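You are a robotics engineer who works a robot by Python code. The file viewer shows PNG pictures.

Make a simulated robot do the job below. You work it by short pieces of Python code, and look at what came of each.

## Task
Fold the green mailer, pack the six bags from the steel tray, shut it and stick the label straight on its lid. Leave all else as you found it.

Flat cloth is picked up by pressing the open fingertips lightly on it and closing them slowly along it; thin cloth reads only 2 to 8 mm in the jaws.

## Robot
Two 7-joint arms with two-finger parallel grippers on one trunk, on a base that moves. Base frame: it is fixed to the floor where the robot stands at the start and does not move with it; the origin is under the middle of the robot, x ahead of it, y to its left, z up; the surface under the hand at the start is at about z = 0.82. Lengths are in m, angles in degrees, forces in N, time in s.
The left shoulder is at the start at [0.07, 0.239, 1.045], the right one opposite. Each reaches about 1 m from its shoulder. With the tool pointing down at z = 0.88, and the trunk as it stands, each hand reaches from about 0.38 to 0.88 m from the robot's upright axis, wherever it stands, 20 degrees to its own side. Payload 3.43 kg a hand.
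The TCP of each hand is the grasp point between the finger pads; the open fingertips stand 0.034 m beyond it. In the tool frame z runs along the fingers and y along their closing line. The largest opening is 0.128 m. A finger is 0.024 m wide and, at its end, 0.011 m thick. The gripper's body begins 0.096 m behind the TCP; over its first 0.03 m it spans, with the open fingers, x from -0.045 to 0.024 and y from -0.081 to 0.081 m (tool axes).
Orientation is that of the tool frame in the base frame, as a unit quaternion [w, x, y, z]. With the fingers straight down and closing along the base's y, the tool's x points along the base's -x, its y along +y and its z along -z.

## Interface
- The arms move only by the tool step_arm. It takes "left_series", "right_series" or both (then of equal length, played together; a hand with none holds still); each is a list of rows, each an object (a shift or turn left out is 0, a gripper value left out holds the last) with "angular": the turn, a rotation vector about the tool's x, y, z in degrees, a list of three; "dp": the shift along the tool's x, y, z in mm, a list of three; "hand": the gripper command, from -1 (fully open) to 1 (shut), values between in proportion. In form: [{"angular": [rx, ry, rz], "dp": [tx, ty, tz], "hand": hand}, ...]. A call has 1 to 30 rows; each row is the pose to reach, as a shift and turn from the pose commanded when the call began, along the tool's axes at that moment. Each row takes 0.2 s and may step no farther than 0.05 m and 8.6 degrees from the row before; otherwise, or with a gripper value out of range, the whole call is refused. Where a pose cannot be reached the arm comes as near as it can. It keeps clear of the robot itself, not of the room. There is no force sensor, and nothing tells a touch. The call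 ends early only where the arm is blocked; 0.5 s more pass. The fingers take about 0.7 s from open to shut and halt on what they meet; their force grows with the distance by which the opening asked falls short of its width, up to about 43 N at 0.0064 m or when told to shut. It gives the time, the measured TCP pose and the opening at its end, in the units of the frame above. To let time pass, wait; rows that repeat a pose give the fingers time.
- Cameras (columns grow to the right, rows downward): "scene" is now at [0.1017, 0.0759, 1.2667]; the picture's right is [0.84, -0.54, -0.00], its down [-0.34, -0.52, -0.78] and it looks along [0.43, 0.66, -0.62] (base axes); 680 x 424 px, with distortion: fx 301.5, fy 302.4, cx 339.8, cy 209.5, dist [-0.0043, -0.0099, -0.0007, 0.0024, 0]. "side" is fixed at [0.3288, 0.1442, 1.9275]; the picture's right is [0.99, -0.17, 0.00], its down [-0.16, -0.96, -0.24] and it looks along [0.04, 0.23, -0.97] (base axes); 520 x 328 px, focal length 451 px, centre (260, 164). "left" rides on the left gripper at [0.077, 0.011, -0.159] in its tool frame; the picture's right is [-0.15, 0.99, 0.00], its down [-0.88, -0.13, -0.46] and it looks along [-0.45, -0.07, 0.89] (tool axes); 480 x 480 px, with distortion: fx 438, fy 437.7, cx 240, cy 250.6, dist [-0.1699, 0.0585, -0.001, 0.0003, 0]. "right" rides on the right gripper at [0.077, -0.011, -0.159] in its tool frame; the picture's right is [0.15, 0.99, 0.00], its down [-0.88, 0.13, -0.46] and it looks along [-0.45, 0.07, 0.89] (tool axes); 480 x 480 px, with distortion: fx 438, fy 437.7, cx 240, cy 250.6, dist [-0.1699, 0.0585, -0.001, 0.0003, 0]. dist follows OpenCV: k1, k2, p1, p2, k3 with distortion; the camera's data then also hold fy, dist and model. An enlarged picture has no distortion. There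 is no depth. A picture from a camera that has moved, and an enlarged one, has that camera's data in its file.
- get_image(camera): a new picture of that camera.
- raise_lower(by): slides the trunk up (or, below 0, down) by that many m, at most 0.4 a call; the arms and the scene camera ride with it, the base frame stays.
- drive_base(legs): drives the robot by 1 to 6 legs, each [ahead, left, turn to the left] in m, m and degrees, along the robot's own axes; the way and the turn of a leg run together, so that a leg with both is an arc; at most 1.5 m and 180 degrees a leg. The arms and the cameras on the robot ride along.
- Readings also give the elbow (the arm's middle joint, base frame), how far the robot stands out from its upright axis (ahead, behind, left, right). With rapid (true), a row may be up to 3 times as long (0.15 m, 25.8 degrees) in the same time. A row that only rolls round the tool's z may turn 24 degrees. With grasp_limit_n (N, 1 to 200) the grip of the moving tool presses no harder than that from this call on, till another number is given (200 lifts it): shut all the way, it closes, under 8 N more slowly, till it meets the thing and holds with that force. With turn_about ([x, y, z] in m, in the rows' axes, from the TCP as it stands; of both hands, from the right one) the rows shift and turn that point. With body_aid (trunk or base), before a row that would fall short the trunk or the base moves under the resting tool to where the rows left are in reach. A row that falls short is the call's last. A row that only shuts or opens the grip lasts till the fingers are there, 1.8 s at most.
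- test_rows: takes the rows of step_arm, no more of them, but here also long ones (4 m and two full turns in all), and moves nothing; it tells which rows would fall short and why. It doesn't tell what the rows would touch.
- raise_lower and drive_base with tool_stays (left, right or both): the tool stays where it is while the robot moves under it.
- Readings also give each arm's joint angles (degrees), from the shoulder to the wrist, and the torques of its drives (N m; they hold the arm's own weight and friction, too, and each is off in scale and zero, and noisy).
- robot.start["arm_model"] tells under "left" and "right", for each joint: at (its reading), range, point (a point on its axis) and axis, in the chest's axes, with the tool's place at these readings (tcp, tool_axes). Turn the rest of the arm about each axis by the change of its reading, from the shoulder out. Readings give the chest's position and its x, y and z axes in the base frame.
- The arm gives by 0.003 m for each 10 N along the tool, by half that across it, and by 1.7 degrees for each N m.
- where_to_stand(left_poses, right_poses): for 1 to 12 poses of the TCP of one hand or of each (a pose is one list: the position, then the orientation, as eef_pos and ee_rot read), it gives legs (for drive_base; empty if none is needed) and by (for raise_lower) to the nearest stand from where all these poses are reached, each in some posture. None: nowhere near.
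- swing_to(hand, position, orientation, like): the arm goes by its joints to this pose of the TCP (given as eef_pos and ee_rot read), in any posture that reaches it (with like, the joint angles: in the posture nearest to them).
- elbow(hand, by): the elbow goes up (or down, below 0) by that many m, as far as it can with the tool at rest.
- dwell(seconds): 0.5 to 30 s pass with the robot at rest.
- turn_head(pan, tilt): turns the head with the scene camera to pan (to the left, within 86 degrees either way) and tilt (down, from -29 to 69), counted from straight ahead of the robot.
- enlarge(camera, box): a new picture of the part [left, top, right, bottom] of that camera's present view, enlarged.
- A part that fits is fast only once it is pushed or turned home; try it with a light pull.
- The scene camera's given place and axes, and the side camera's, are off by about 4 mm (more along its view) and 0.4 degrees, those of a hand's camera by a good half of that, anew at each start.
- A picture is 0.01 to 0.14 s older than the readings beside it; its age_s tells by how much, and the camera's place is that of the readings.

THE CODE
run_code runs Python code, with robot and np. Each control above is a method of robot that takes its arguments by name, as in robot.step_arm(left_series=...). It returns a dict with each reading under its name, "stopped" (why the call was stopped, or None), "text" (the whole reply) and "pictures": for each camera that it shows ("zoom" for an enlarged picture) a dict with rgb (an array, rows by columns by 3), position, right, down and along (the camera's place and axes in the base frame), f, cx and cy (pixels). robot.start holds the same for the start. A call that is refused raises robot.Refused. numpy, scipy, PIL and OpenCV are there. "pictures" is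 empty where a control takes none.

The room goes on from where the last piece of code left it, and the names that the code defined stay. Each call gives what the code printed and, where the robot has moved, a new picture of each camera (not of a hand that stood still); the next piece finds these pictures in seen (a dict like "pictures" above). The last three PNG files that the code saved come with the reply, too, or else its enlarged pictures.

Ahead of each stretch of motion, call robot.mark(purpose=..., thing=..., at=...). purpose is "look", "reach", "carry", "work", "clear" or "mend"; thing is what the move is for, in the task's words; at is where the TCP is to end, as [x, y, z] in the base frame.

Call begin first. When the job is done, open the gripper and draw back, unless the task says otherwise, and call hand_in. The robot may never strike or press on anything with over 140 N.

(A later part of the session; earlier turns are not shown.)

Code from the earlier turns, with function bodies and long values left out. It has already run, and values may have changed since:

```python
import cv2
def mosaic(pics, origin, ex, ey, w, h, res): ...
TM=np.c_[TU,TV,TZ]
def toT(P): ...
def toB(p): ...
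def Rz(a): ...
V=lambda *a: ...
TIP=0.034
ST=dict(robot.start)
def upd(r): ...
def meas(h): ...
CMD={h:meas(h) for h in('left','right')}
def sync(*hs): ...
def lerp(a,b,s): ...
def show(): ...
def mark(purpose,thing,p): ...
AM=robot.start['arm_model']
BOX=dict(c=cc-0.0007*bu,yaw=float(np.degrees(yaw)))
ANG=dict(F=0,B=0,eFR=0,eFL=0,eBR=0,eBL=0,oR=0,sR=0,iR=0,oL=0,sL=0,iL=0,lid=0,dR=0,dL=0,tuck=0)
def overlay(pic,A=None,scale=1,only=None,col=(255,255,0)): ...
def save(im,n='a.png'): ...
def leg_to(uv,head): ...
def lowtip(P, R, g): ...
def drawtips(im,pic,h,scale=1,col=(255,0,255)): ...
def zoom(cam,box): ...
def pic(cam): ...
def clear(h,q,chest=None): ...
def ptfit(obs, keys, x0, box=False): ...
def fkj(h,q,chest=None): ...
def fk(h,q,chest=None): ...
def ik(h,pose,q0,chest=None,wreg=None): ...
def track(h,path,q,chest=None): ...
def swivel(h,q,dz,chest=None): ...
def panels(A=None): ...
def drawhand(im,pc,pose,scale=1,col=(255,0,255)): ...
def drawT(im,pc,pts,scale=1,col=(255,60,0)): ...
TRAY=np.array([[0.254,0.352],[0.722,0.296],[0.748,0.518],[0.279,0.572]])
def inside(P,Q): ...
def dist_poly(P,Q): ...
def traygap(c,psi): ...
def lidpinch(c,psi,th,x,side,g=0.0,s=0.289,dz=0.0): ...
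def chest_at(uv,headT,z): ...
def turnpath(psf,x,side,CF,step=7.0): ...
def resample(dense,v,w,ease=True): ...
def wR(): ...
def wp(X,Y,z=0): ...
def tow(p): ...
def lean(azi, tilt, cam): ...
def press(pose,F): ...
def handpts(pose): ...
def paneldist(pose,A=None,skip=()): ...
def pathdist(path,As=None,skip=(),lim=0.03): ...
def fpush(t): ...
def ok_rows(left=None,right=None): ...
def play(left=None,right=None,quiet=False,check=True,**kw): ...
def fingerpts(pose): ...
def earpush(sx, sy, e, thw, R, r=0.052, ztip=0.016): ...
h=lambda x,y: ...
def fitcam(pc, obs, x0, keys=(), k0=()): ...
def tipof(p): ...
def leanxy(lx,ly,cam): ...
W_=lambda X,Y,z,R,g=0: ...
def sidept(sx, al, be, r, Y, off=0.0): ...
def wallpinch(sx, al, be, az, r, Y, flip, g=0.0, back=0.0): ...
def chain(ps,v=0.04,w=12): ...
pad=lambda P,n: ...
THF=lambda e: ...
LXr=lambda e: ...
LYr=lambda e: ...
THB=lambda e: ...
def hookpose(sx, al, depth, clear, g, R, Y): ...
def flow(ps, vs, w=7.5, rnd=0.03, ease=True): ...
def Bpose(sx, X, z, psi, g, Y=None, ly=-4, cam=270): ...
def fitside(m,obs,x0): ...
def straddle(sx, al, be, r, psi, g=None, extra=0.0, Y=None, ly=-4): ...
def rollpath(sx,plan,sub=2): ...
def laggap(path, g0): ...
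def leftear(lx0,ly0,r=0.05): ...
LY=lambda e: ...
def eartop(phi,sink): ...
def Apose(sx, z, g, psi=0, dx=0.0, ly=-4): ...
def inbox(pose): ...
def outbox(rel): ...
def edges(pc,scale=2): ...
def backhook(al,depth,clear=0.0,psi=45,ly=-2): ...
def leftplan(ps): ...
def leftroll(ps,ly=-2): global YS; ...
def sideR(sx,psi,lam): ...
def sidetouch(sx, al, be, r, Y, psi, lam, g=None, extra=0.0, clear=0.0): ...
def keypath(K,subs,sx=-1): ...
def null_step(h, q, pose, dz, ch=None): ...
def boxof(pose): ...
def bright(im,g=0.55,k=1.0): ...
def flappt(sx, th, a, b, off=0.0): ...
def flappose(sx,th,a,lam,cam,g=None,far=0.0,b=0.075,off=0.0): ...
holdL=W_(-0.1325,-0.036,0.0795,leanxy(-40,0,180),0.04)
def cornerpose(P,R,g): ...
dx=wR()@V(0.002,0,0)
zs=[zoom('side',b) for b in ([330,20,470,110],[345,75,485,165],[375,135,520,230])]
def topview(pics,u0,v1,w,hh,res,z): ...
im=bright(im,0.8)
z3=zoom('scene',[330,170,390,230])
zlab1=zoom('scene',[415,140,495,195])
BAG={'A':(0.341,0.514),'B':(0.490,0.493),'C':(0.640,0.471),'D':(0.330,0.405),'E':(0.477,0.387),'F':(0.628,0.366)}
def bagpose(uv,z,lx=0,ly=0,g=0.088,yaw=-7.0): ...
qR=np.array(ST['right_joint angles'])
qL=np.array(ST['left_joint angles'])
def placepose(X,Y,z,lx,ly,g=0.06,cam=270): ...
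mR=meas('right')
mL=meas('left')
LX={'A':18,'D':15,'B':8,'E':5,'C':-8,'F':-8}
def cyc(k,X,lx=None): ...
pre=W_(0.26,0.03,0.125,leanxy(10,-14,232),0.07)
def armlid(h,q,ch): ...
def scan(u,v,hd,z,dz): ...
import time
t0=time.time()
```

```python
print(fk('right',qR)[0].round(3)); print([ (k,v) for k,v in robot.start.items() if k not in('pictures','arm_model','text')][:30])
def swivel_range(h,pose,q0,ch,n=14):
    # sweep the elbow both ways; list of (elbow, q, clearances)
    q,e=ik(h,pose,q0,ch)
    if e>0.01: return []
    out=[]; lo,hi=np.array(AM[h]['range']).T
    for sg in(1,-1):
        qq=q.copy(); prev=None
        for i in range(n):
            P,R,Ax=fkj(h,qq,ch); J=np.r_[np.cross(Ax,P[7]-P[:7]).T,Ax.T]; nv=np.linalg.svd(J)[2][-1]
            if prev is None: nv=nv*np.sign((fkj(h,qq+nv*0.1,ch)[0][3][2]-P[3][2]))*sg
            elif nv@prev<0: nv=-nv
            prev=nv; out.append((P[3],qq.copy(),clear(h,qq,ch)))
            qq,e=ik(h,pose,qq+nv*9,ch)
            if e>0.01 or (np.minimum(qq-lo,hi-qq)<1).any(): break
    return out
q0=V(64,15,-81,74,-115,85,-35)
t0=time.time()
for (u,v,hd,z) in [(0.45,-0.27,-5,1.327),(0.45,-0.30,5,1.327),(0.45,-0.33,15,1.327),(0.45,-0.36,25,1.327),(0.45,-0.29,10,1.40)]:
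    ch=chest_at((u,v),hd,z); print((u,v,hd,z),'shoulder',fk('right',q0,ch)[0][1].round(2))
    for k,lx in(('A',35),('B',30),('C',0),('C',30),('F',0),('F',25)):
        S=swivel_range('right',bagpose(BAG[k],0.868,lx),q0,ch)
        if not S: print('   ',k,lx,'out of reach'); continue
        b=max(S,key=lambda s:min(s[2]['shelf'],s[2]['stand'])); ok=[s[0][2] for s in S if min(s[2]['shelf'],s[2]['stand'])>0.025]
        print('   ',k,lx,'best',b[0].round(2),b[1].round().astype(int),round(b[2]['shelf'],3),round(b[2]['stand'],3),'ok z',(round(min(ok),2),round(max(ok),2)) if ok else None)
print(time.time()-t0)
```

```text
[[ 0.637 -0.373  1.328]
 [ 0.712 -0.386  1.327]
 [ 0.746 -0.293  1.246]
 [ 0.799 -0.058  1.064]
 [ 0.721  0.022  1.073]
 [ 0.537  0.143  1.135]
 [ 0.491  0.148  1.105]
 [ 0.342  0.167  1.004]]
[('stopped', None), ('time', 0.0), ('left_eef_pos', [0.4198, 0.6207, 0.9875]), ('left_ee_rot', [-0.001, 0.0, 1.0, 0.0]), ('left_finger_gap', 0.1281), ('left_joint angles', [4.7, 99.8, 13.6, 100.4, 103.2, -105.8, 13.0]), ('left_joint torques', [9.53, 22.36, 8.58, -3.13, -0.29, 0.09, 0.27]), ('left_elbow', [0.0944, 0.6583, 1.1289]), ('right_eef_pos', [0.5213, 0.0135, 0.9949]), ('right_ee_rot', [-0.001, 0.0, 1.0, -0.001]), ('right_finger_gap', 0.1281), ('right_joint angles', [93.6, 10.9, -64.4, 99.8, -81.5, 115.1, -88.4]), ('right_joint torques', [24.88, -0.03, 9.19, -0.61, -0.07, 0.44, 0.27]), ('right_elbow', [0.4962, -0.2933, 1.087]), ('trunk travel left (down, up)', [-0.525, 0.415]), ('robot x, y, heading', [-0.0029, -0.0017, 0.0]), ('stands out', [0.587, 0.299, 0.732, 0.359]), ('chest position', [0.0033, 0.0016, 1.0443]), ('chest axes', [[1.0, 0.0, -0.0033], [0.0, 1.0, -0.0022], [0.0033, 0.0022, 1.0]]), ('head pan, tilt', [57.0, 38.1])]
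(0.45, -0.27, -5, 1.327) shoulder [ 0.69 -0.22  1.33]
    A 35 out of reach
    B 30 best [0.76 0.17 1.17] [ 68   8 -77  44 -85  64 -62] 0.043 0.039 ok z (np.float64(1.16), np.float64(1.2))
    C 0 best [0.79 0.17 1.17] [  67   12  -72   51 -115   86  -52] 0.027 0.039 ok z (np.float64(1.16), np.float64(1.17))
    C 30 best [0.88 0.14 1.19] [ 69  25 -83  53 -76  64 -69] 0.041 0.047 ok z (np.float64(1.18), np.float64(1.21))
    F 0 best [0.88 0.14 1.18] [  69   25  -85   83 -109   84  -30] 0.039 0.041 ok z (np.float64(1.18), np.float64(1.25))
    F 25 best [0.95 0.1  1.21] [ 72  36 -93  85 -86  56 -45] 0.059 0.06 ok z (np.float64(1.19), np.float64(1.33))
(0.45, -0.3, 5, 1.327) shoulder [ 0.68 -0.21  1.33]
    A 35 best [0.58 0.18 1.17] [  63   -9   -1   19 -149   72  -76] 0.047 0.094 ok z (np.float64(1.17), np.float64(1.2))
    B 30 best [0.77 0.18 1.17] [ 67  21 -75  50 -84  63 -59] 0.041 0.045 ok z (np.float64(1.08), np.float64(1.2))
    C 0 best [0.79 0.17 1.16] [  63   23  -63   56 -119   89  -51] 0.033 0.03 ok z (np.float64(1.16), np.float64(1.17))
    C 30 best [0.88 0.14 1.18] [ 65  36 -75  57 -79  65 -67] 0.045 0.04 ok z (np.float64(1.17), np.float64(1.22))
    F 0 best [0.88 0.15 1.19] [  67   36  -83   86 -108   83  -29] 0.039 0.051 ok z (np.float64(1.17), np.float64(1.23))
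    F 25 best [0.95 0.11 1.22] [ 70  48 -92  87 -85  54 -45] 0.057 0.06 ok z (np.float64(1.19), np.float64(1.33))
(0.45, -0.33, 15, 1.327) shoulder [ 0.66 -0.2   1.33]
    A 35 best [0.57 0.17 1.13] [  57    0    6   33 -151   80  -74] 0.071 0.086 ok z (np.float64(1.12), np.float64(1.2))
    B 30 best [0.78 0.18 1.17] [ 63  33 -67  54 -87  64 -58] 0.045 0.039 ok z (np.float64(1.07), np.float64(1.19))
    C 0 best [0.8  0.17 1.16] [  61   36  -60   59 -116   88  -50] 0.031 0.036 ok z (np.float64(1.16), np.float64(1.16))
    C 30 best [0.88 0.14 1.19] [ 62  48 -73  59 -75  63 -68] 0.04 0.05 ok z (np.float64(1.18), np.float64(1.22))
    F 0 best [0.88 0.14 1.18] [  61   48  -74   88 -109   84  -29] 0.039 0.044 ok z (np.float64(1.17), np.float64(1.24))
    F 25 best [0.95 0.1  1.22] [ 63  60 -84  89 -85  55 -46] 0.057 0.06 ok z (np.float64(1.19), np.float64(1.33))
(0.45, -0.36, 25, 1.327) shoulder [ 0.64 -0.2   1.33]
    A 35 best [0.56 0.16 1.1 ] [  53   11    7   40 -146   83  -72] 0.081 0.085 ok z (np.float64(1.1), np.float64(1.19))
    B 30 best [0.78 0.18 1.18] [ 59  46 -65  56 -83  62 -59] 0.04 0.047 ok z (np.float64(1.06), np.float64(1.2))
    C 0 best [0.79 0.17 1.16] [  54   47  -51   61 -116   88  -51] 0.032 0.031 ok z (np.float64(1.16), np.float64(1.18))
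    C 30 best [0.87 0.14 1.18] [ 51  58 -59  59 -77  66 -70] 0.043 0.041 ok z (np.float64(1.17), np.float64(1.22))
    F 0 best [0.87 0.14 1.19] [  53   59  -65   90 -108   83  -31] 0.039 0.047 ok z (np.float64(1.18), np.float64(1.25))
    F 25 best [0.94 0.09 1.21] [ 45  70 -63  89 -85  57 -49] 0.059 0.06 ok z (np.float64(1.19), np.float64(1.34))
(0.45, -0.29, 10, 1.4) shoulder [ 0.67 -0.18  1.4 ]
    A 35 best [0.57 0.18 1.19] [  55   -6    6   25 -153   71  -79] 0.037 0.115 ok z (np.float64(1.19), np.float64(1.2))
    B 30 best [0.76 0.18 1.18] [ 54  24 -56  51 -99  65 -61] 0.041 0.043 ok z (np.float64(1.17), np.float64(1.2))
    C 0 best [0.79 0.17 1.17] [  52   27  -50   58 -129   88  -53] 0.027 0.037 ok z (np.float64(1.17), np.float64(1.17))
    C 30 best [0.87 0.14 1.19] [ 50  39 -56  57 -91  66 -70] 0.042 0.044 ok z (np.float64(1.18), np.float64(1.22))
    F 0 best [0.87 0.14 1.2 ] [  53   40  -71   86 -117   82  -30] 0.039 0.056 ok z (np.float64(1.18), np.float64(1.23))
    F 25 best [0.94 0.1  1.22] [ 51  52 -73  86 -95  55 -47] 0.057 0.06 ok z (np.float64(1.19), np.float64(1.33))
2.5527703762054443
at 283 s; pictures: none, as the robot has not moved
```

```python
LX={'A':38,'D':28,'B':32,'E':25,'C':30,'F':22}
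def cyc(k,X,z=0.01):
    lx=LX[k]; u,v=BAG[k]
    g=bagpose((u,v),0.837,lx); l=bagpose((u,v-0.005),0.872,lx)
    w1=lowtip(V(0.47+(u-0.47)*0.35,0.26,0.90),leanxy(lx*0.75,0,192),0.07)
    w2=W_(0.215,0.035,0.125,leanxy(8,-3,228),0.07); w3=W_(0.135,-0.05,0.13,leanxy(5,-12,258),0.07)
    lp=8 if X<0 else 0
    a=placepose(X,-0.025,0.125,lp,-17); p=placepose(X,-0.012,z,lp,-17)
    return [w2,w1,l,g],[w2,w3,a,p]
pre=cyc('F',0)[0][0]
def scan(u,v,hd,z,ez,verbose=True):
    ch=chest_at((u,v),hd,z)
    qr,e=ik('right',pre,V(50,35,-80,125,-125,70,0),ch)
    for i in range(3): qr=null_step('right',qr,pre,ez-fk('right',qr,ch)[0][3][2],ch)
    el=fk('right',qr,ch)[0][3]; out=[]; sc=9
    for k in 'FCBA':
        Q,e,mg,cl=track('right',chain(cyc(k,0)[0],0.06,15),qr,ch); out.append((k,round(e,2),int(mg.min()),int(mg.argmin())+1,cl['shelf'],cl['stand'])); sc=min(sc,cl['shelf']+0.01,cl['stand'],mg.min()/200,0.1-e*10)
    for X in(-0.08,0.08):
        Q,e,mg,cl=track('right',chain(cyc('F',X)[1],0.06,15),qr,ch); al=float(min(armlid('right',q,ch) for q in Q)); out.append((X,round(e,2),int(mg.min()),int(mg.argmin())+1,cl['stand'],round(al,3))); sc=min(sc,al+0.015,cl['stand'],mg.min()/200)
    return sc,(u,v,hd,z,ez),el.round(2),out
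t0=time.time(); res=[]
for (u,v,hd) in [(0.45,-0.26,-5),(0.45,-0.295,5),(0.45,-0.33,15),(0.45,-0.345,15),(0.45,-0.37,25)]:
    for z in(1.25,1.327,1.39):
        for ez in(1.2,1.25,1.3): res.append(scan(u,v,hd,z,ez))
res.sort(key=lambda r:-r[0])
for r in res[:10]: print(round(r[0],3),r[1:])
print(time.time()-t0)
```

```text
0.038 ((0.45, -0.33, 15, 1.327, 1.25), array([0.79, 0.2 , 1.25]), [('F', 0.0, 13, 4, 0.042, 0.05), ('C', 0.0, 12, 4, 0.033, 0.048), ('B', 0.0, 15, 4, 0.035, 0.042), ('A', 0.0, 16, 4, 0.043, 0.045), (-0.08, 0.0, 7, 4, 0.109, 0.023), (0.08, 0.0, 7, 4, 0.109, 0.047)])
0.032 ((0.45, -0.33, 15, 1.327, 1.3), array([0.78, 0.21, 1.3 ]), [('F', 0.0, 13, 4, 0.042, 0.05), ('C', 0.0, 12, 4, 0.023, 0.062), ('B', 0.0, 15, 4, 0.022, 0.059), ('A', 0.0, 16, 4, 0.034, 0.064), (-0.08, 0.0, 7, 4, 0.153, 0.034), (0.08, 0.0, 7, 4, 0.153, 0.048)])
0.027 ((0.45, -0.37, 25, 1.327, 1.25), array([0.8 , 0.18, 1.24]), [('F', 0.0, 12, 4, 0.042, 0.05), ('C', 0.0, 11, 4, 0.03, 0.053), ('B', 0.0, 14, 4, 0.034, 0.042), ('A', 0.0, 15, 4, 0.042, 0.046), (-0.08, 0.0, 5, 4, 0.099, 0.017), (0.08, 0.0, 5, 4, 0.099, 0.048)])
0.027 ((0.45, -0.37, 25, 1.327, 1.3), array([0.79, 0.19, 1.29]), [('F', 0.0, 12, 4, 0.042, 0.05), ('C', 0.0, 11, 4, 0.019, 0.062), ('B', 0.0, 14, 4, 0.02, 0.063), ('A', 0.0, 15, 4, 0.031, 0.073), (-0.08, 0.0, 5, 4, 0.145, 0.027), (0.08, 0.0, 5, 4, 0.145, 0.046)])
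0.023 ((0.45, -0.345, 15, 1.25, 1.3), array([0.79, 0.19, 1.3 ]), [('F', 0.0, 12, 4, 0.042, 0.05), ('C', 0.0, 12, 4, 0.037, 0.039), ('B', 0.0, 14, 4, 0.036, 0.023), ('A', 0.0, 15, 4, 0.046, 0.024), (-0.08, 0.0, 7, 4, 0.148, 0.037), (0.08, 0.0, 7, 4, 0.148, 0.052)])
0.021 ((0.45, -0.37, 25, 1.327, 1.2), array([0.8 , 0.17, 1.2 ]), [('F', 0.0, 12, 4, 0.042, 0.049), ('C', 0.0, 11, 4, 0.039, 0.033), ('B', 0.0, 14, 4, 0.045, 0.024), ('A', 0.0, 15, 4, 0.05, 0.021), (-0.08, 0.0, 5, 4, 0.061, 0.016), (0.08, 0.0, 5, 4, 0.061, 0.055)])
0.02 ((0.45, -0.33, 15, 1.327, 1.2), array([0.8 , 0.19, 1.21]), [('F', 0.0, 13, 4, 0.042, 0.034), ('C', 0.0, 12, 4, 0.042, 0.029), ('B', 0.0, 15, 4, 0.045, 0.026), ('A', 0.0, 16, 4, 0.05, 0.02), (-0.08, 0.0, 7, 4, 0.074, 0.02), (0.08, 0.0, 7, 4, 0.074, 0.051)])
0.017 ((0.45, -0.37, 25, 1.25, 1.3), array([0.79, 0.19, 1.3 ]), [('F', 0.0, 9, 4, 0.042, 0.05), ('C', 0.0, 9, 4, 0.03, 0.053), ('B', 0.0, 11, 4, 0.028, 0.036), ('A', 0.0, 12, 4, 0.037, 0.026), (-0.08, 0.0, 3, 4, 0.145, 0.028), (0.08, 0.0, 3, 4, 0.145, 0.045)])
0.014 ((0.45, -0.37, 25, 1.25, 1.25), array([0.8 , 0.19, 1.25]), [('F', 0.0, 9, 4, 0.042, 0.049), ('C', 0.0, 9, 4, 0.04, 0.036), ('B', 0.0, 11, 4, 0.041, 0.017), ('A', 0.0, 12, 4, 0.051, 0.014), (-0.08, 0.0, 3, 4, 0.1, 0.008), (0.08, 0.0, 3, 4, 0.1, 0.039)])
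0.011 ((0.45, -0.33, 15, 1.25, 1.3), array([0.78, 0.21, 1.3 ]), [('F', 0.0, 10, 4, 0.042, 0.05), ('C', 0.0, 10, 4, 0.035, 0.039), ('B', 0.0, 12, 4, 0.034, 0.025), ('A', 0.0, 13, 4, 0.043, 0.011), (-0.08, 0.0, 5, 4, 0.143, 0.031), (0.08, 0.0, 5, 4, 0.143, 0.046)])
12.500783443450928
at 283 s; pictures: none, as the robot has not moved
```

```python
c=CMD['right']; qR=np.array(ST['right_joint angles']); sh=lambda k:(k[0]+dx,k[1],k[2])
k1=sh(flappose(1,145,0.05,54,180,far=0.003)); k2=sh(flappose(1,110,0.034,50,180,0.042))
k3=W_(0.175,0.066,0.135,leanxy(42,0,180),0.05); park=W_(0.24,0.085,0.115,leanxy(28,0,183),0.08)
path=flow([c,k1,k2,k3,park],[0.014,0.018,0.022,0.03,0.03],rnd=[0.008,0.01,0.015])
for p in path: print(tipof(p).round(3),round(p[2],3),pathdist([p],{'dL':88},lim=0.012))
Q,e,mg,cl=track('right',path,qR); print(e,mg.round(),cl)
mark('clear','green mailer: right dust flap',park[0])
pl_=press(holdL,8)
play(right=path,left=[CMD['left']]*4+[lerp(CMD['left'],pl_,0.5),pl_],grasp_limit_n=200)
pr=pic('right'); z1=zoom('scene',[90,175,400,350]); A={'dL':93}
save(bright(overlay(pr,A,scale=2,only=['oL','iL','lid','dL'])),'a.png'); save(overlay(z1,A,scale=2,only=['dR','dL','oR','oL','F']),'b.png')
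```

```text
[0.09  0.073 0.146] 0.02 {'lid': (0.002, 0), 'dL': (0.002, 0)}
[0.106 0.069 0.146] 0.034 {'lid': (0.004, 0), 'dL': (0.001, 0)}
[0.124 0.07  0.147] 0.04 {'lid': (0.008, 0), 'dL': (0.003, 0)}
[0.145 0.069 0.146] 0.044 {'lid': (0.01, 0), 'dL': (0.001, 0)}
[0.171 0.067 0.143] 0.05 {}
[0.199 0.073 0.135] 0.061 {}
[0.226 0.081 0.126] 0.074 {}
[0.24  0.085 0.122] 0.08 {}
4.3518236378726935e-05 [109.  32.  77.  44.  56.  39. 143.] {'unit': 0.559, 'shelf': 0.137, 'wall': 0.37, 'bench': 0.544, 'stand': 0.042}
left p [0.064  0.0992 0.9492] err mm [1.1 1.  2.8] rot err [ 0.3 -0.6  0.4] gap 0.0404 elbow [-0.152 -0.212  1.173] q [-3.5, 69.2, -3.6, 95.5, 109.0, -80.8, -87.5]
right p [0.4874 0.1572 0.989 ] err mm [1.2 1.4 2.1] rot err [ 0.1 -0.1 -0.2] gap 0.0803 elbow [ 0.879 -0.041  1.133] q [60.9, 18.6, -69.9, 99.7, -107.8, 76.5, -20.8]
at 286 s; pictures: scene, right, side, a.png, b.png
```

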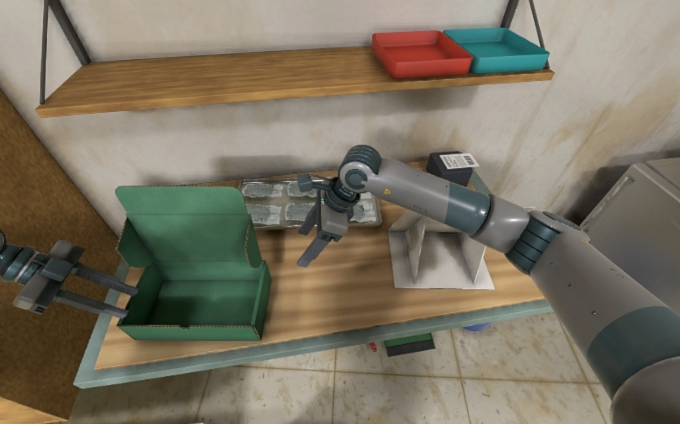

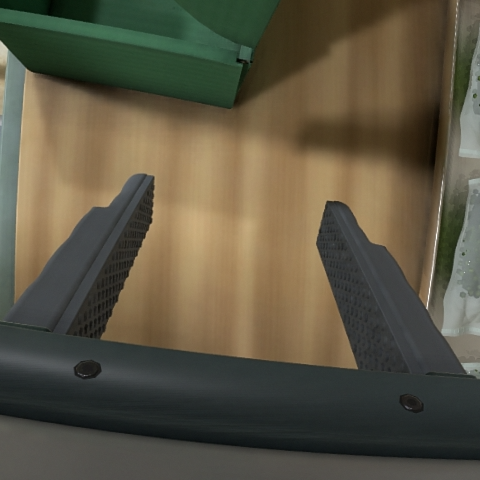

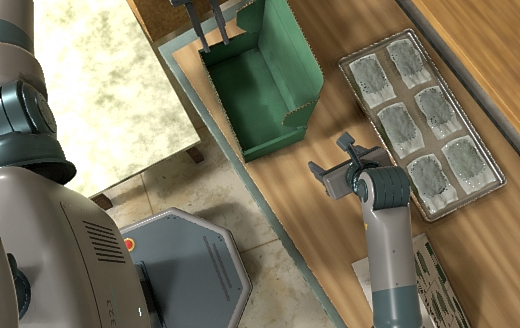

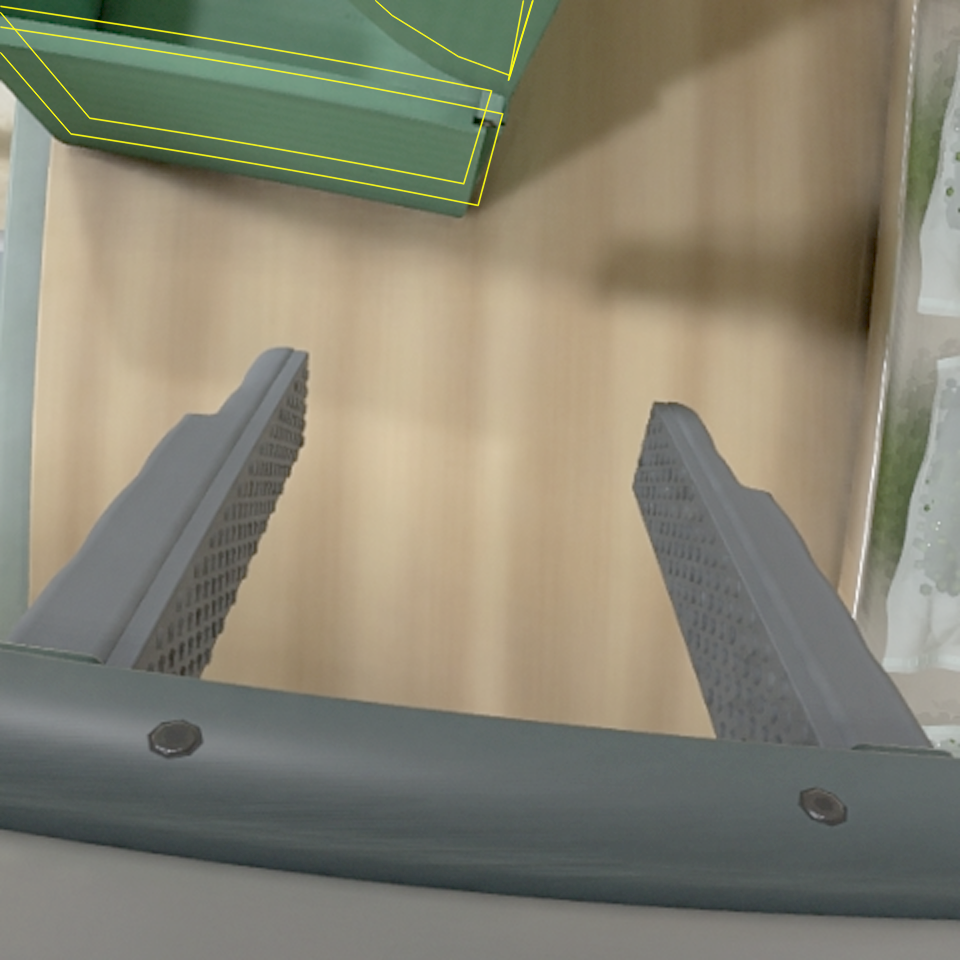

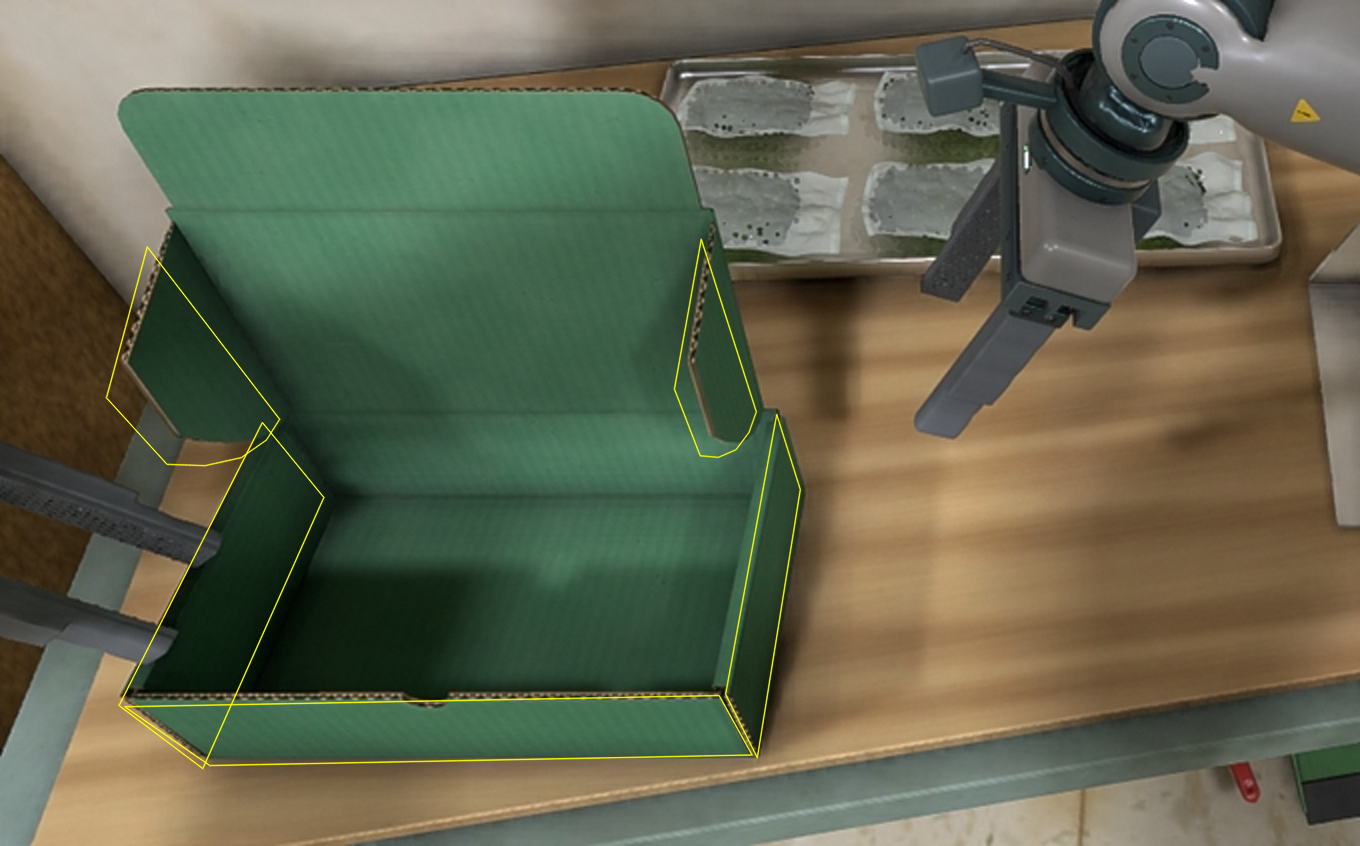

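```python
z2=zoom('side',[200,0,350,170]); save(cv2.resize(z2['rgb'],None,fx=2,fy=2,interpolation=cv2.INTER_CUBIC),'a.png')
obs=[(z1,h(168,209),'lid',3),(z1,h(711,209),'lid',2),(z1,h(125,356),'dR',5),(z1,h(178,433),'dR',4),(z1,h(692,358),'dL',5),(z1,h(713,433),'dL',4),(z1,h(400,90),'tuck',(4,5)),(z1,h(500,412),'lid',(0,1))]
P=panels(); print(tow(P['lid'][3]),tow(P['dR'][5]))
obs=[(z1,h(168,209),'lid',2),(z1,h(711,209),'lid',3)]+obs[2:] if tow(P['lid'][2])[0]<0 else obs
r=ptfit(obs,['B','lid','dR','dL','tuck'],[88,-5,93,92,0])
save(overlay(z2,r,scale=2,only=['dR','dL','lid','tuck']),'b.png')
```

```text
[0.134  0.0831 0.235 ] [-0.1303  0.0112  0.2042]
{'B': np.float64(86.2), 'lid': np.float64(-2.6), 'dR': np.float64(96.0), 'dL': np.float64(88.0), 'tuck': np.float64(4.4)} [] res [-3.1 -1.1  1.3 -2.2  2.3  2.8 -0.2 -1.7 -1.3  0.  -1.6 -1.3 -0.1  1.9  1.6  0.5  1.5  0.9 -0.   0.3]
at 286 s; pictures: a.png, b.png
```

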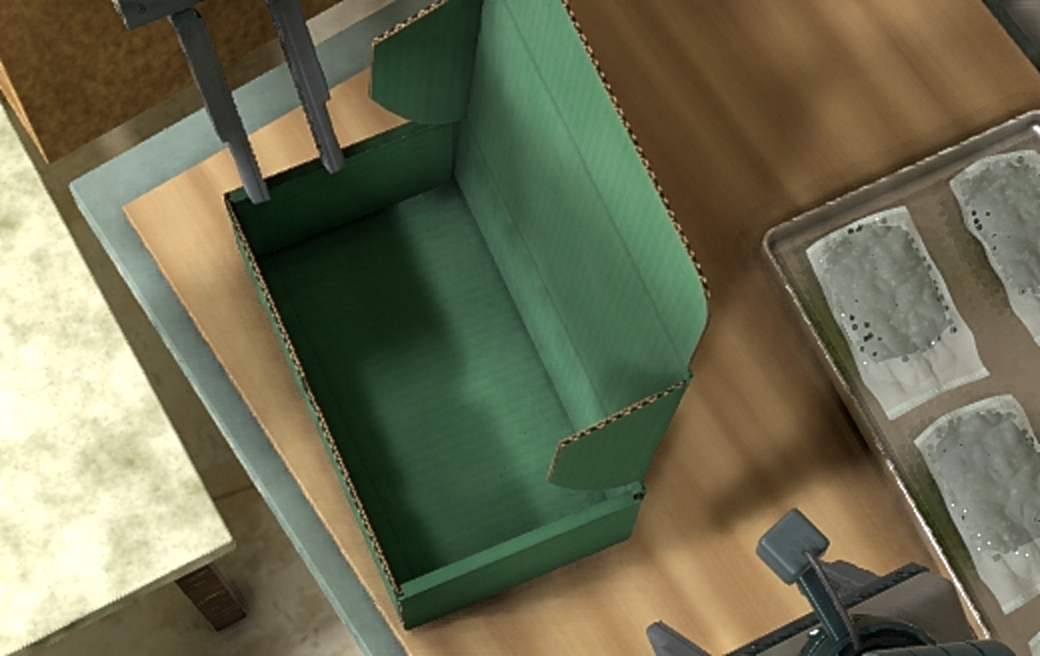

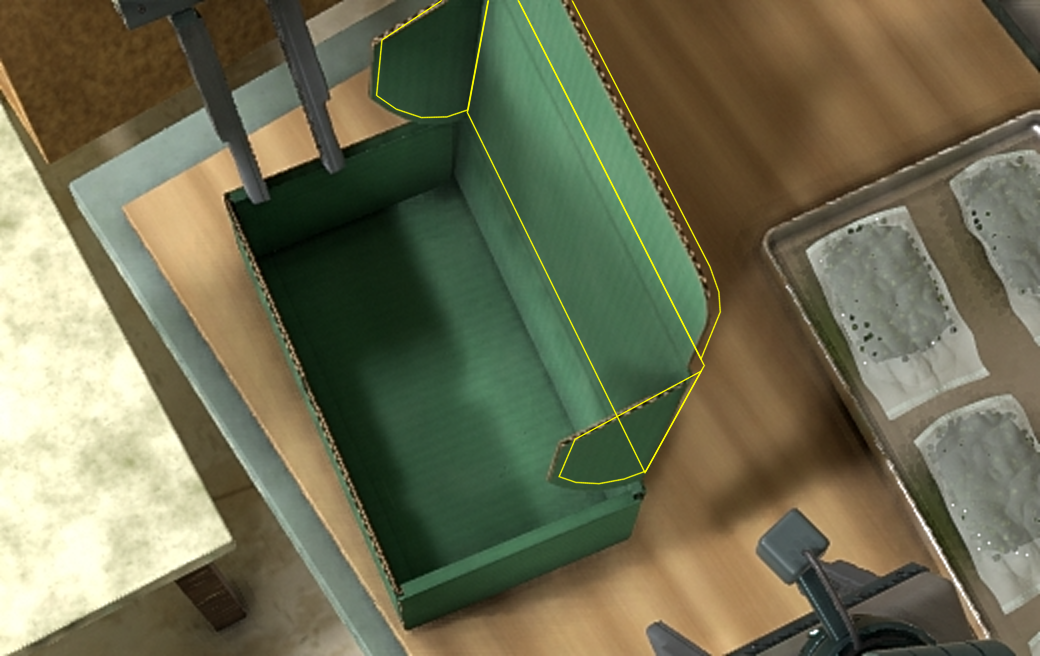

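```python
P=panels(); print({n:[tow(p).round(3).tolist() for p in P[n]] for n in('oL','F','lid')})
keep=dict(BOX)
obs=[(z1,h(168,209),'lid',2),(z1,h(711,209),'lid',3),(z1,h(125,356),'dR',5),(z1,h(178,433),'dR',4),(z1,h(692,358),'dL',5),(z1,h(713,433),'dL',4),(z1,h(400,90),'tuck',(4,5)),(z1,h(500,412),'lid',(0,1)),
     (z2,h(561,444),'dL',5),(z2,h(549,480),'dL',4),(z2,h(686,381),'dL',6),(z2,h(374,44),'dR',5),(z2,h(371,95),'dR',4),(z2,h(640,145),'tuck',(4,5)),
     (z2,h(229,199),'F',2),(z2,h(400,598),'F',3),(z1,h(128,697),'F',2),(z1,h(724,691),'F',3)]
if tow(P['lid'][2])[0]>0: obs=[(a,b,n,{2:3,3:2}.get(i,i) if n=='lid' and not isinstance(i,tuple) else i) for a,b,n,i in obs]
if tow(P['F'][2])[0]>0: obs=[(a,b,n,{2:3,3:2}.get(i,i) if n=='F' else i) for a,b,n,i in obs]
r=ptfit(obs,['B','lid','dR','dL','tuck'],[88,-5,93,92,0],box=True); print(keep)
```

```text
{'oL': [[0.145, 0.08, 0.0], [0.145, 0.08, 0.081], [0.145, -0.081, 0.081], [0.145, -0.081, 0.0]], 'F': [[0.142, -0.079, 0.0], [-0.142, -0.079, 0.0], [-0.142, -0.081, 0.081], [0.142, -0.081, 0.081]], 'lid': [[0.134, 0.08, 0.081], [-0.134, 0.08, 0.081], [-0.134, 0.083, 0.235], [0.134, 0.083, 0.235]]}
{'B': np.float64(88.3), 'lid': np.float64(-4.2), 'dR': np.float64(92.9), 'dL': np.float64(90.6), 'tuck': np.float64(2.4)} [  0.2235   0.1112 170.4053] res [-0.6 -0.9 -0.5  0.6 -0.4 -0.5 -0.9 -3.  -2.  -0.5 -2.6 -1.7 -1.2 -1.7 -1.1 -0.5 -2.1 -1.4 -1.1  1.6  1.   2.2  0.3  0.6  0.9  0.   3.   3.6  0.4  0.   3.2
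  0.9  1.2  1.6 -0.2  0.7 -0.6  1.5  0.5 -2.1  2.3  0.8  1.2 -0.7 -1.2 -1.1 -2.4 -0.9]
{'c': array([0.2203, 0.1105, 0.835 ]), 'yaw': 171.3}
at 286 s; pictures: none, as the robot has not moved
```

```python
ANG.update({k:float(v) for k,v in r.items()})
qR=np.array(ST['right_joint angles']); qL=np.array(ST['left_joint angles']); mR=meas('right'); mL=meas('left')
x,y,hd0=ST['robot x, y, heading']; b0=toT([x,y,0])[:2]; print(b0,hd0-23)
for dz in(0.08,0.11,0.14):
    qr=null_step('right',qR,mR,dz); ql=qL.copy(); print('dz',dz,fk('right',qr)[0][3].round(3),qr.round())
    cs=[]
    for s in np.linspace(0,1,11)[1:]:
        ch=chest_at(b0+(V(0.455,-0.33)-b0)*s,hd0-23+(15-hd0+23)*s,1.327); qr,e=ik('right',mR,qr,ch); ql,e1=ik('left',mL,ql,ch); cs.append(round(float(clear('right',qr,ch)['stand']),3))
    print('  ',cs,fk('right',qr,ch)[0][3].round(3),qr.round(),round(e,3),'L',ql.round(),round(e1,3))
    for k in 'FEDCBA':
        Q,e,mg,cl=track('right',chain([mR]+cyc(k,0)[0][1:],0.05,15),qr,ch); print('     ',k,round(e,3),mg.min().round(),cl['shelf'],cl['stand'])
```

```text
[ 0.4638 -0.4117] -9.8
dz 0.08 [ 0.898 -0.013  1.215] [ 74.  21. -88.  99. -99.  61. -17.]
   [0.072, 0.071, 0.07, 0.069, 0.069, 0.069, 0.069, 0.069, 0.07, 0.071] [0.933 0.124 1.229] [  68.   57.  -88.  134. -116.   59.   10.] 0.0 L [ 32.  44. -30.  95.  94. -98. -81.] 0.0
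      F 0.0 17.0 0.043 0.05
      E 0.0 17.0 0.043 0.058
      D 0.0 18.0 0.043 0.044
      C 0.0 17.0 0.029 0.056
      B 0.0 17.0 0.03 0.049
      A 0.0 17.0 0.039 0.053
dz 0.11 [ 0.898 -0.005  1.245] [ 79.  20. -95.  99. -95.  56. -17.]
   [0.08, 0.079, 0.078, 0.078, 0.078, 0.078, 0.078, 0.078, 0.078, 0.078] [0.929 0.133 1.256] [  75.   56.  -97.  134. -117.   55.   13.] 0.0 L [ 32.  44. -30.  95.  94. -98. -81.] 0.0
      F 0.0 17.0 0.043 0.05
      E 0.0 17.0 0.036 0.08
      D 0.0 18.0 0.033 0.061
      C 0.0 17.0 0.022 0.06
      B 0.0 17.0 0.021 0.06
      A 0.0 17.0 0.032 0.066
dz 0.14 [0.895 0.001 1.275] [  84.   20. -102.   99.  -92.   50.  -16.]
   [0.088, 0.088, 0.087, 0.087, 0.087, 0.087, 0.087, 0.086, 0.086, 0.086] [0.924 0.142 1.283] [  82.   55. -106.  134. -118.   50.   16.] 0.0 L [ 32.  44. -30.  95.  94. -98. -81.] 0.0
      F 0.0 17.0 0.039 0.05
      E 0.0 17.0 0.028 0.089
      D 0.0 18.0 0.024 0.077
      C 0.0 17.0 0.016 0.06
      B 0.0 17.0 0.013 0.07
      A 0.0 17.0 0.023 0.072
at 286 s; pictures: none, as the robot has not moved
```

```python
mark('reach','bags in the steel tray',CMD['right'][0])
r=upd(robot.elbow(hand='right',by=0.09)); print(r['stopped'],toT(ST['right_elbow']).round(3))
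if toT(ST['right_elbow'])[2]>1.2:
    leg=leg_to((0.455,-0.33),38.0); print(leg)
    r=upd(robot.drive_base(legs=[leg],tool_stays='both')); print(r['stopped'],[l for l in r['text'].split('\n') if l.split(':')[0] not in robot.start])
    show(); sync('left','right')
    x,y,hd0=ST['robot x, y, heading']; print(toT([x,y,0])[:2],hd0-23,ST['chest position'])
```

```text
None [ 0.9   -0.015  1.218]
[0.08261525922817471, 0.005152108279347328, 24.8]
None []
left p [0.0643 0.1001 0.9464] err mm [1.4 2.  0. ] rot err [ 0.5 -0.2  0.2] gap 0.0404 elbow [-0.122 -0.213  1.073] q [31.8, 44.4, -29.8, 95.9, 93.5, -97.9, -80.2]
right p [0.4881 0.1567 0.9885] err mm [1.9 0.9 1.6] rot err [-0.5  0.2 -0.2] gap 0.0803 elbow [0.937 0.12  1.231] q [68.2, 57.0, -88.6, 133.9, -116.4, 58.7, 10.3]
[ 0.4521 -0.327 ] 15.0 [0.0683, 0.1967, 1.3275]
at 291 s; pictures: scene, side
```

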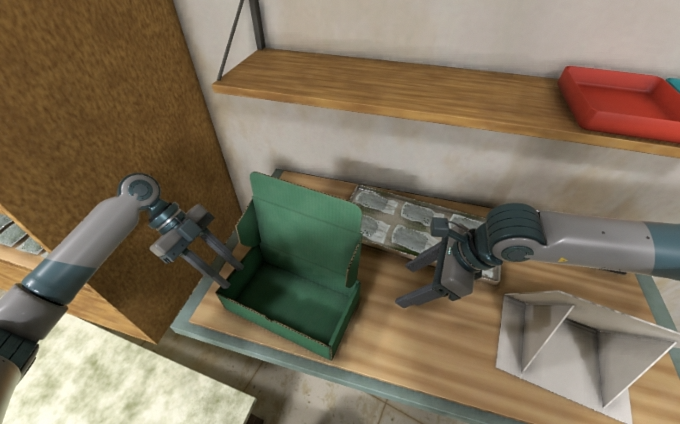

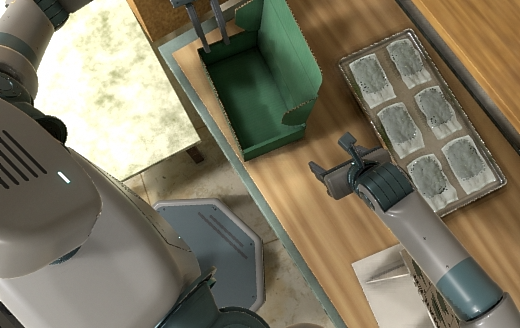

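```python
pl=pic('left'); z1=zoom('scene',[170,160,450,370]); z2=zoom('side',[190,0,420,260])
save(drawtips(bright(overlay(pl,scale=2,only=['oR','iR'])),pl,'left',2),'a.png')
im=drawtips(drawtips(overlay(z1,scale=2,only=['dR','dL','oR','oL','F','tuck']),z1,'right',2),z1,'left',2)
for k,(u,v) in BAG.items(): drawT(im,z1,[(u-.01,v,0.85),(u+.01,v,0.85),(u,v,0.85),(u,v+.01,0.85),(u,v-.01,0.85)],2)
drawT(im,z1,[(a,b,0.85) for a,b in list(TRAY)+[TRAY[0]]],2)
save(im,'b.png'); save(drawtips(drawtips(overlay(z2,scale=2,only=['dR','dL','oR','oL','F']),z2,'right',2),z2,'left',2),'c.png')
print(ST['left_joint torques'])
```

```text
[17.82, 9.84, 7.16, 2.52, 0.15, 0.21, 0.22]
at 291 s; pictures: a.png, b.png, c.png
```

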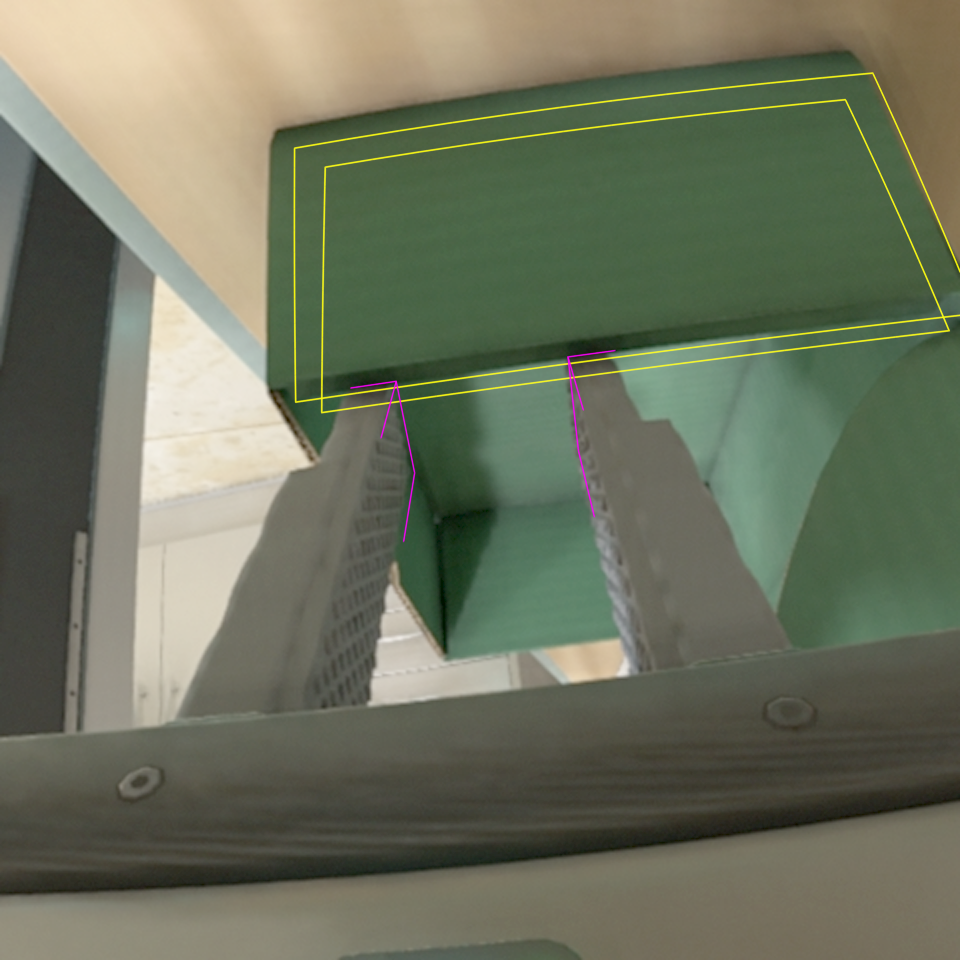

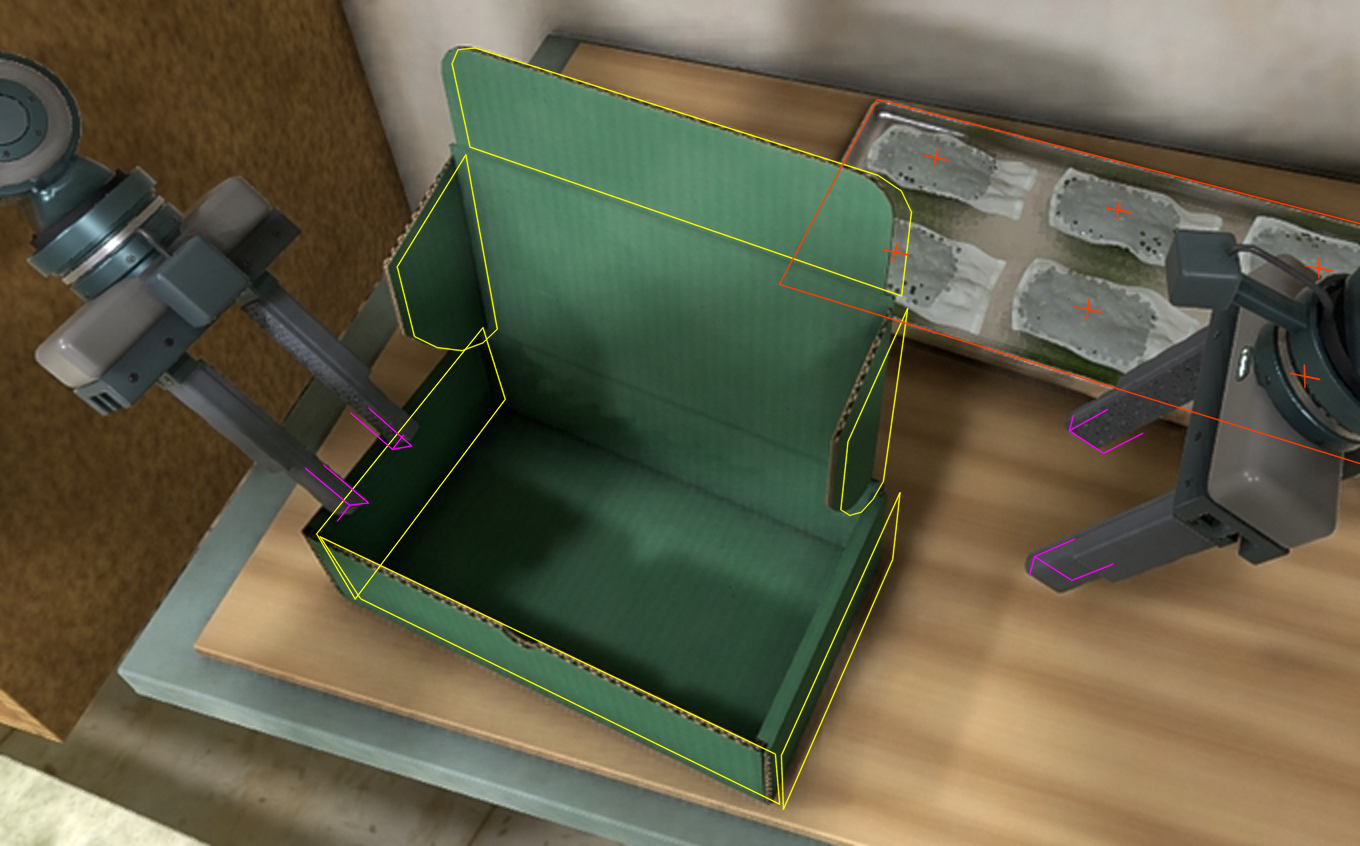

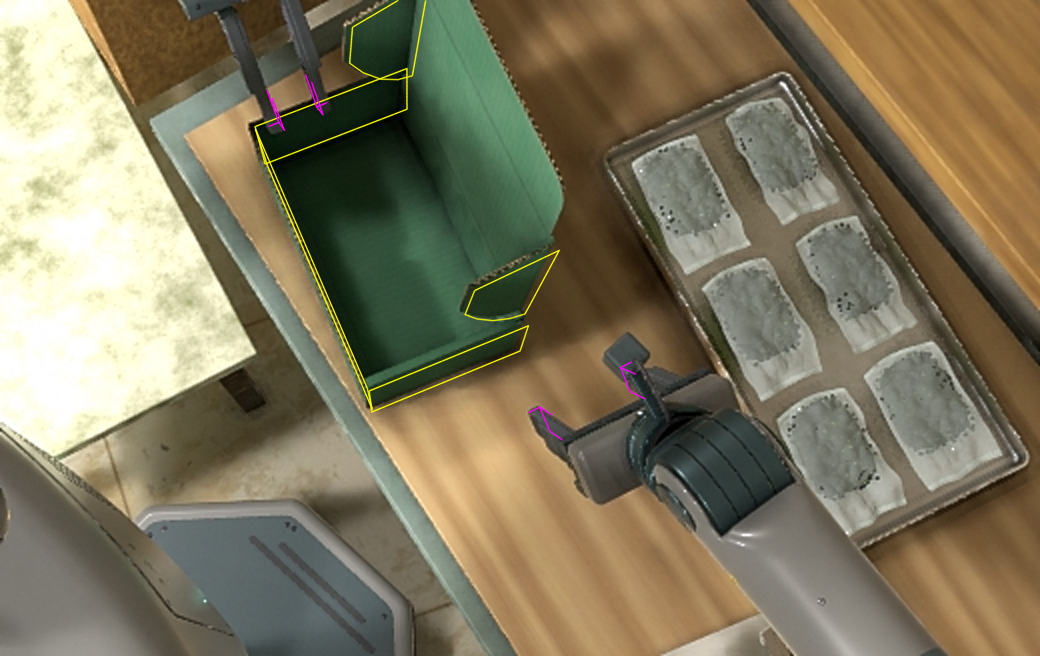

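```python
obs=[(z1,h(452,146),'lid',2),(z1,h(896,295),'lid',3),(z1,h(387,266),'dR',5),(z1,h(404,333),'dR',4),(z1,h(835,437),'dL',5),(z1,h(829,505),'dL',4),(z1,h(650,106),'tuck',(4,5)),
     (z1,h(307,531),'F',2),(z1,h(766,752),'F',3),(z2,h(251,123),'F',2),(z2,h(366,383),'F',3),(z2,h(466,282),'dL',5),(pl,h(272,388),'oR',2),(pl,h(276,130),'oR',3)]
P=panels(); print([tow(p).round(3).tolist() for p in P['oR']])
if tow(P['oR'][2])[1]>0: obs=[(a,b,n,{2:1,3:0}.get(i,i) if n=='oR' else i) for a,b,n,i in obs]
obs=[(a,b,n,{2:3,3:2}.get(i,i) if n=='lid' and tow(P['lid'][2])[0]>0 else i) for a,b,n,i in obs]
r=ptfit(obs,['lid','dR','dL','tuck'],[-4,93,92,0],box=True); ANG.update({k:float(v) for k,v in r.items()})
qR=np.array(ST['right_joint angles'])
def pickpose(k,z,g=0.088,dv=0.0,du=0.0): return bagpose((BAG[k][0]+du,BAG[k][1]+dv),z,LX[k],g)
k='E'; pg=pickpose(k,0.872,dv=0.002,du=0.008)
path=flow([CMD['right'],lowtip(V(0.485,0.30,0.91),leanxy(26,0,182),0.088),pg],[0.04,0.04,0.03])
Q,e,mg,cl=track('right',path,qR); print(len(path),e,mg.round(),cl)
```

```text
[[-0.145, 0.081, 0.0], [-0.145, 0.081, 0.081], [-0.145, -0.08, 0.081], [-0.145, -0.08, 0.0]]
{'lid': np.float64(-4.0), 'dR': np.float64(93.8), 'dL': np.float64(91.1), 'tuck': np.float64(2.6)} [  0.217    0.1111 170.6583] res [-0.7  0.7  1.1 -0.5 -0.2 -0.1 -0.5 -0.2  0.1  0.3 -1.1 -0.9 -1.  -0.5 -0.2 -1.1 -0.5 -0.2 -0.   1.5 -1.3 -1.4 -1.6  0.7  0.4  1.  -0.6 -0.6 -1.7 -1.5  0.3
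  2.2  1.9 -0.2  1.   1.4  0.4  1.1  1.1  0.4]
8 5.867436248814096e-05 [100.  67.  58.  14.  50.  57. 140.] {'unit': 0.714, 'shelf': 0.039, 'wall': 0.145, 'bench': 0.592, 'stand': 0.069}
at 291 s; pictures: none, as the robot has not moved
```

```python
cL=CMD['left']; restL=(cL[0]+wR()@V(-0.03,0,0.022),cL[1],0.04)
pathL=[(cL[0]+wR()@V(-0.002,0,0.007),cL[1],0.04),lerp(cL,restL,0.65),restL]
mark('reach','bag 1 in the steel tray',pg[0])
play(right=path,left=pathL)
pr=pic('right'); z1=zoom('scene',[350,180,500,280]); z2=zoom('side',[345,75,485,165])
im=drawtips(cv2.resize(pr['rgb'],None,fx=2,fy=2,interpolation=cv2.INTER_CUBIC),pr,'right',2)
def drawgrasp(im,pc,pose,s=2):
    t,R,g=pose
    for sg in(1,-1): drawT(im,pc,[t+R@V(x,sg*(g/2+d),TIP) for x,d in[(.012,0),(-.012,0),(-.012,.011),(.012,.011),(.012,0)]],s)
    return im
gp=pickpose('E',0.836,dv=0.002)
save(drawgrasp(im,pr,gp),'a.png'); save(drawgrasp(drawtips(cv2.resize(z1['rgb'],None,fx=2,fy=2),z1,'right',2),z1,gp),'b.png')
```

```text
left p [0.0367 0.1041 0.9688] err mm [ 2.  -0.9  0.4] rot err [0.1 0.1 0.2] gap 0.0404 elbow [-0.134 -0.211  1.088] q [34.2, 46.1, -28.7, 93.7, 95.7, -100.5, -81.7]
right p [0.501  0.3869 0.9067] err mm [ 1.7 -0.4 -1.3] rot err [ 0.1 -0.1 -0.2] gap 0.088 elbow [0.859 0.165 1.205] q [68.6, 44.7, -87.1, 85.5, -91.7, 54.5, -31.1]
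at 294 s; pictures: scene, right, left, side, a.png, b.png
```

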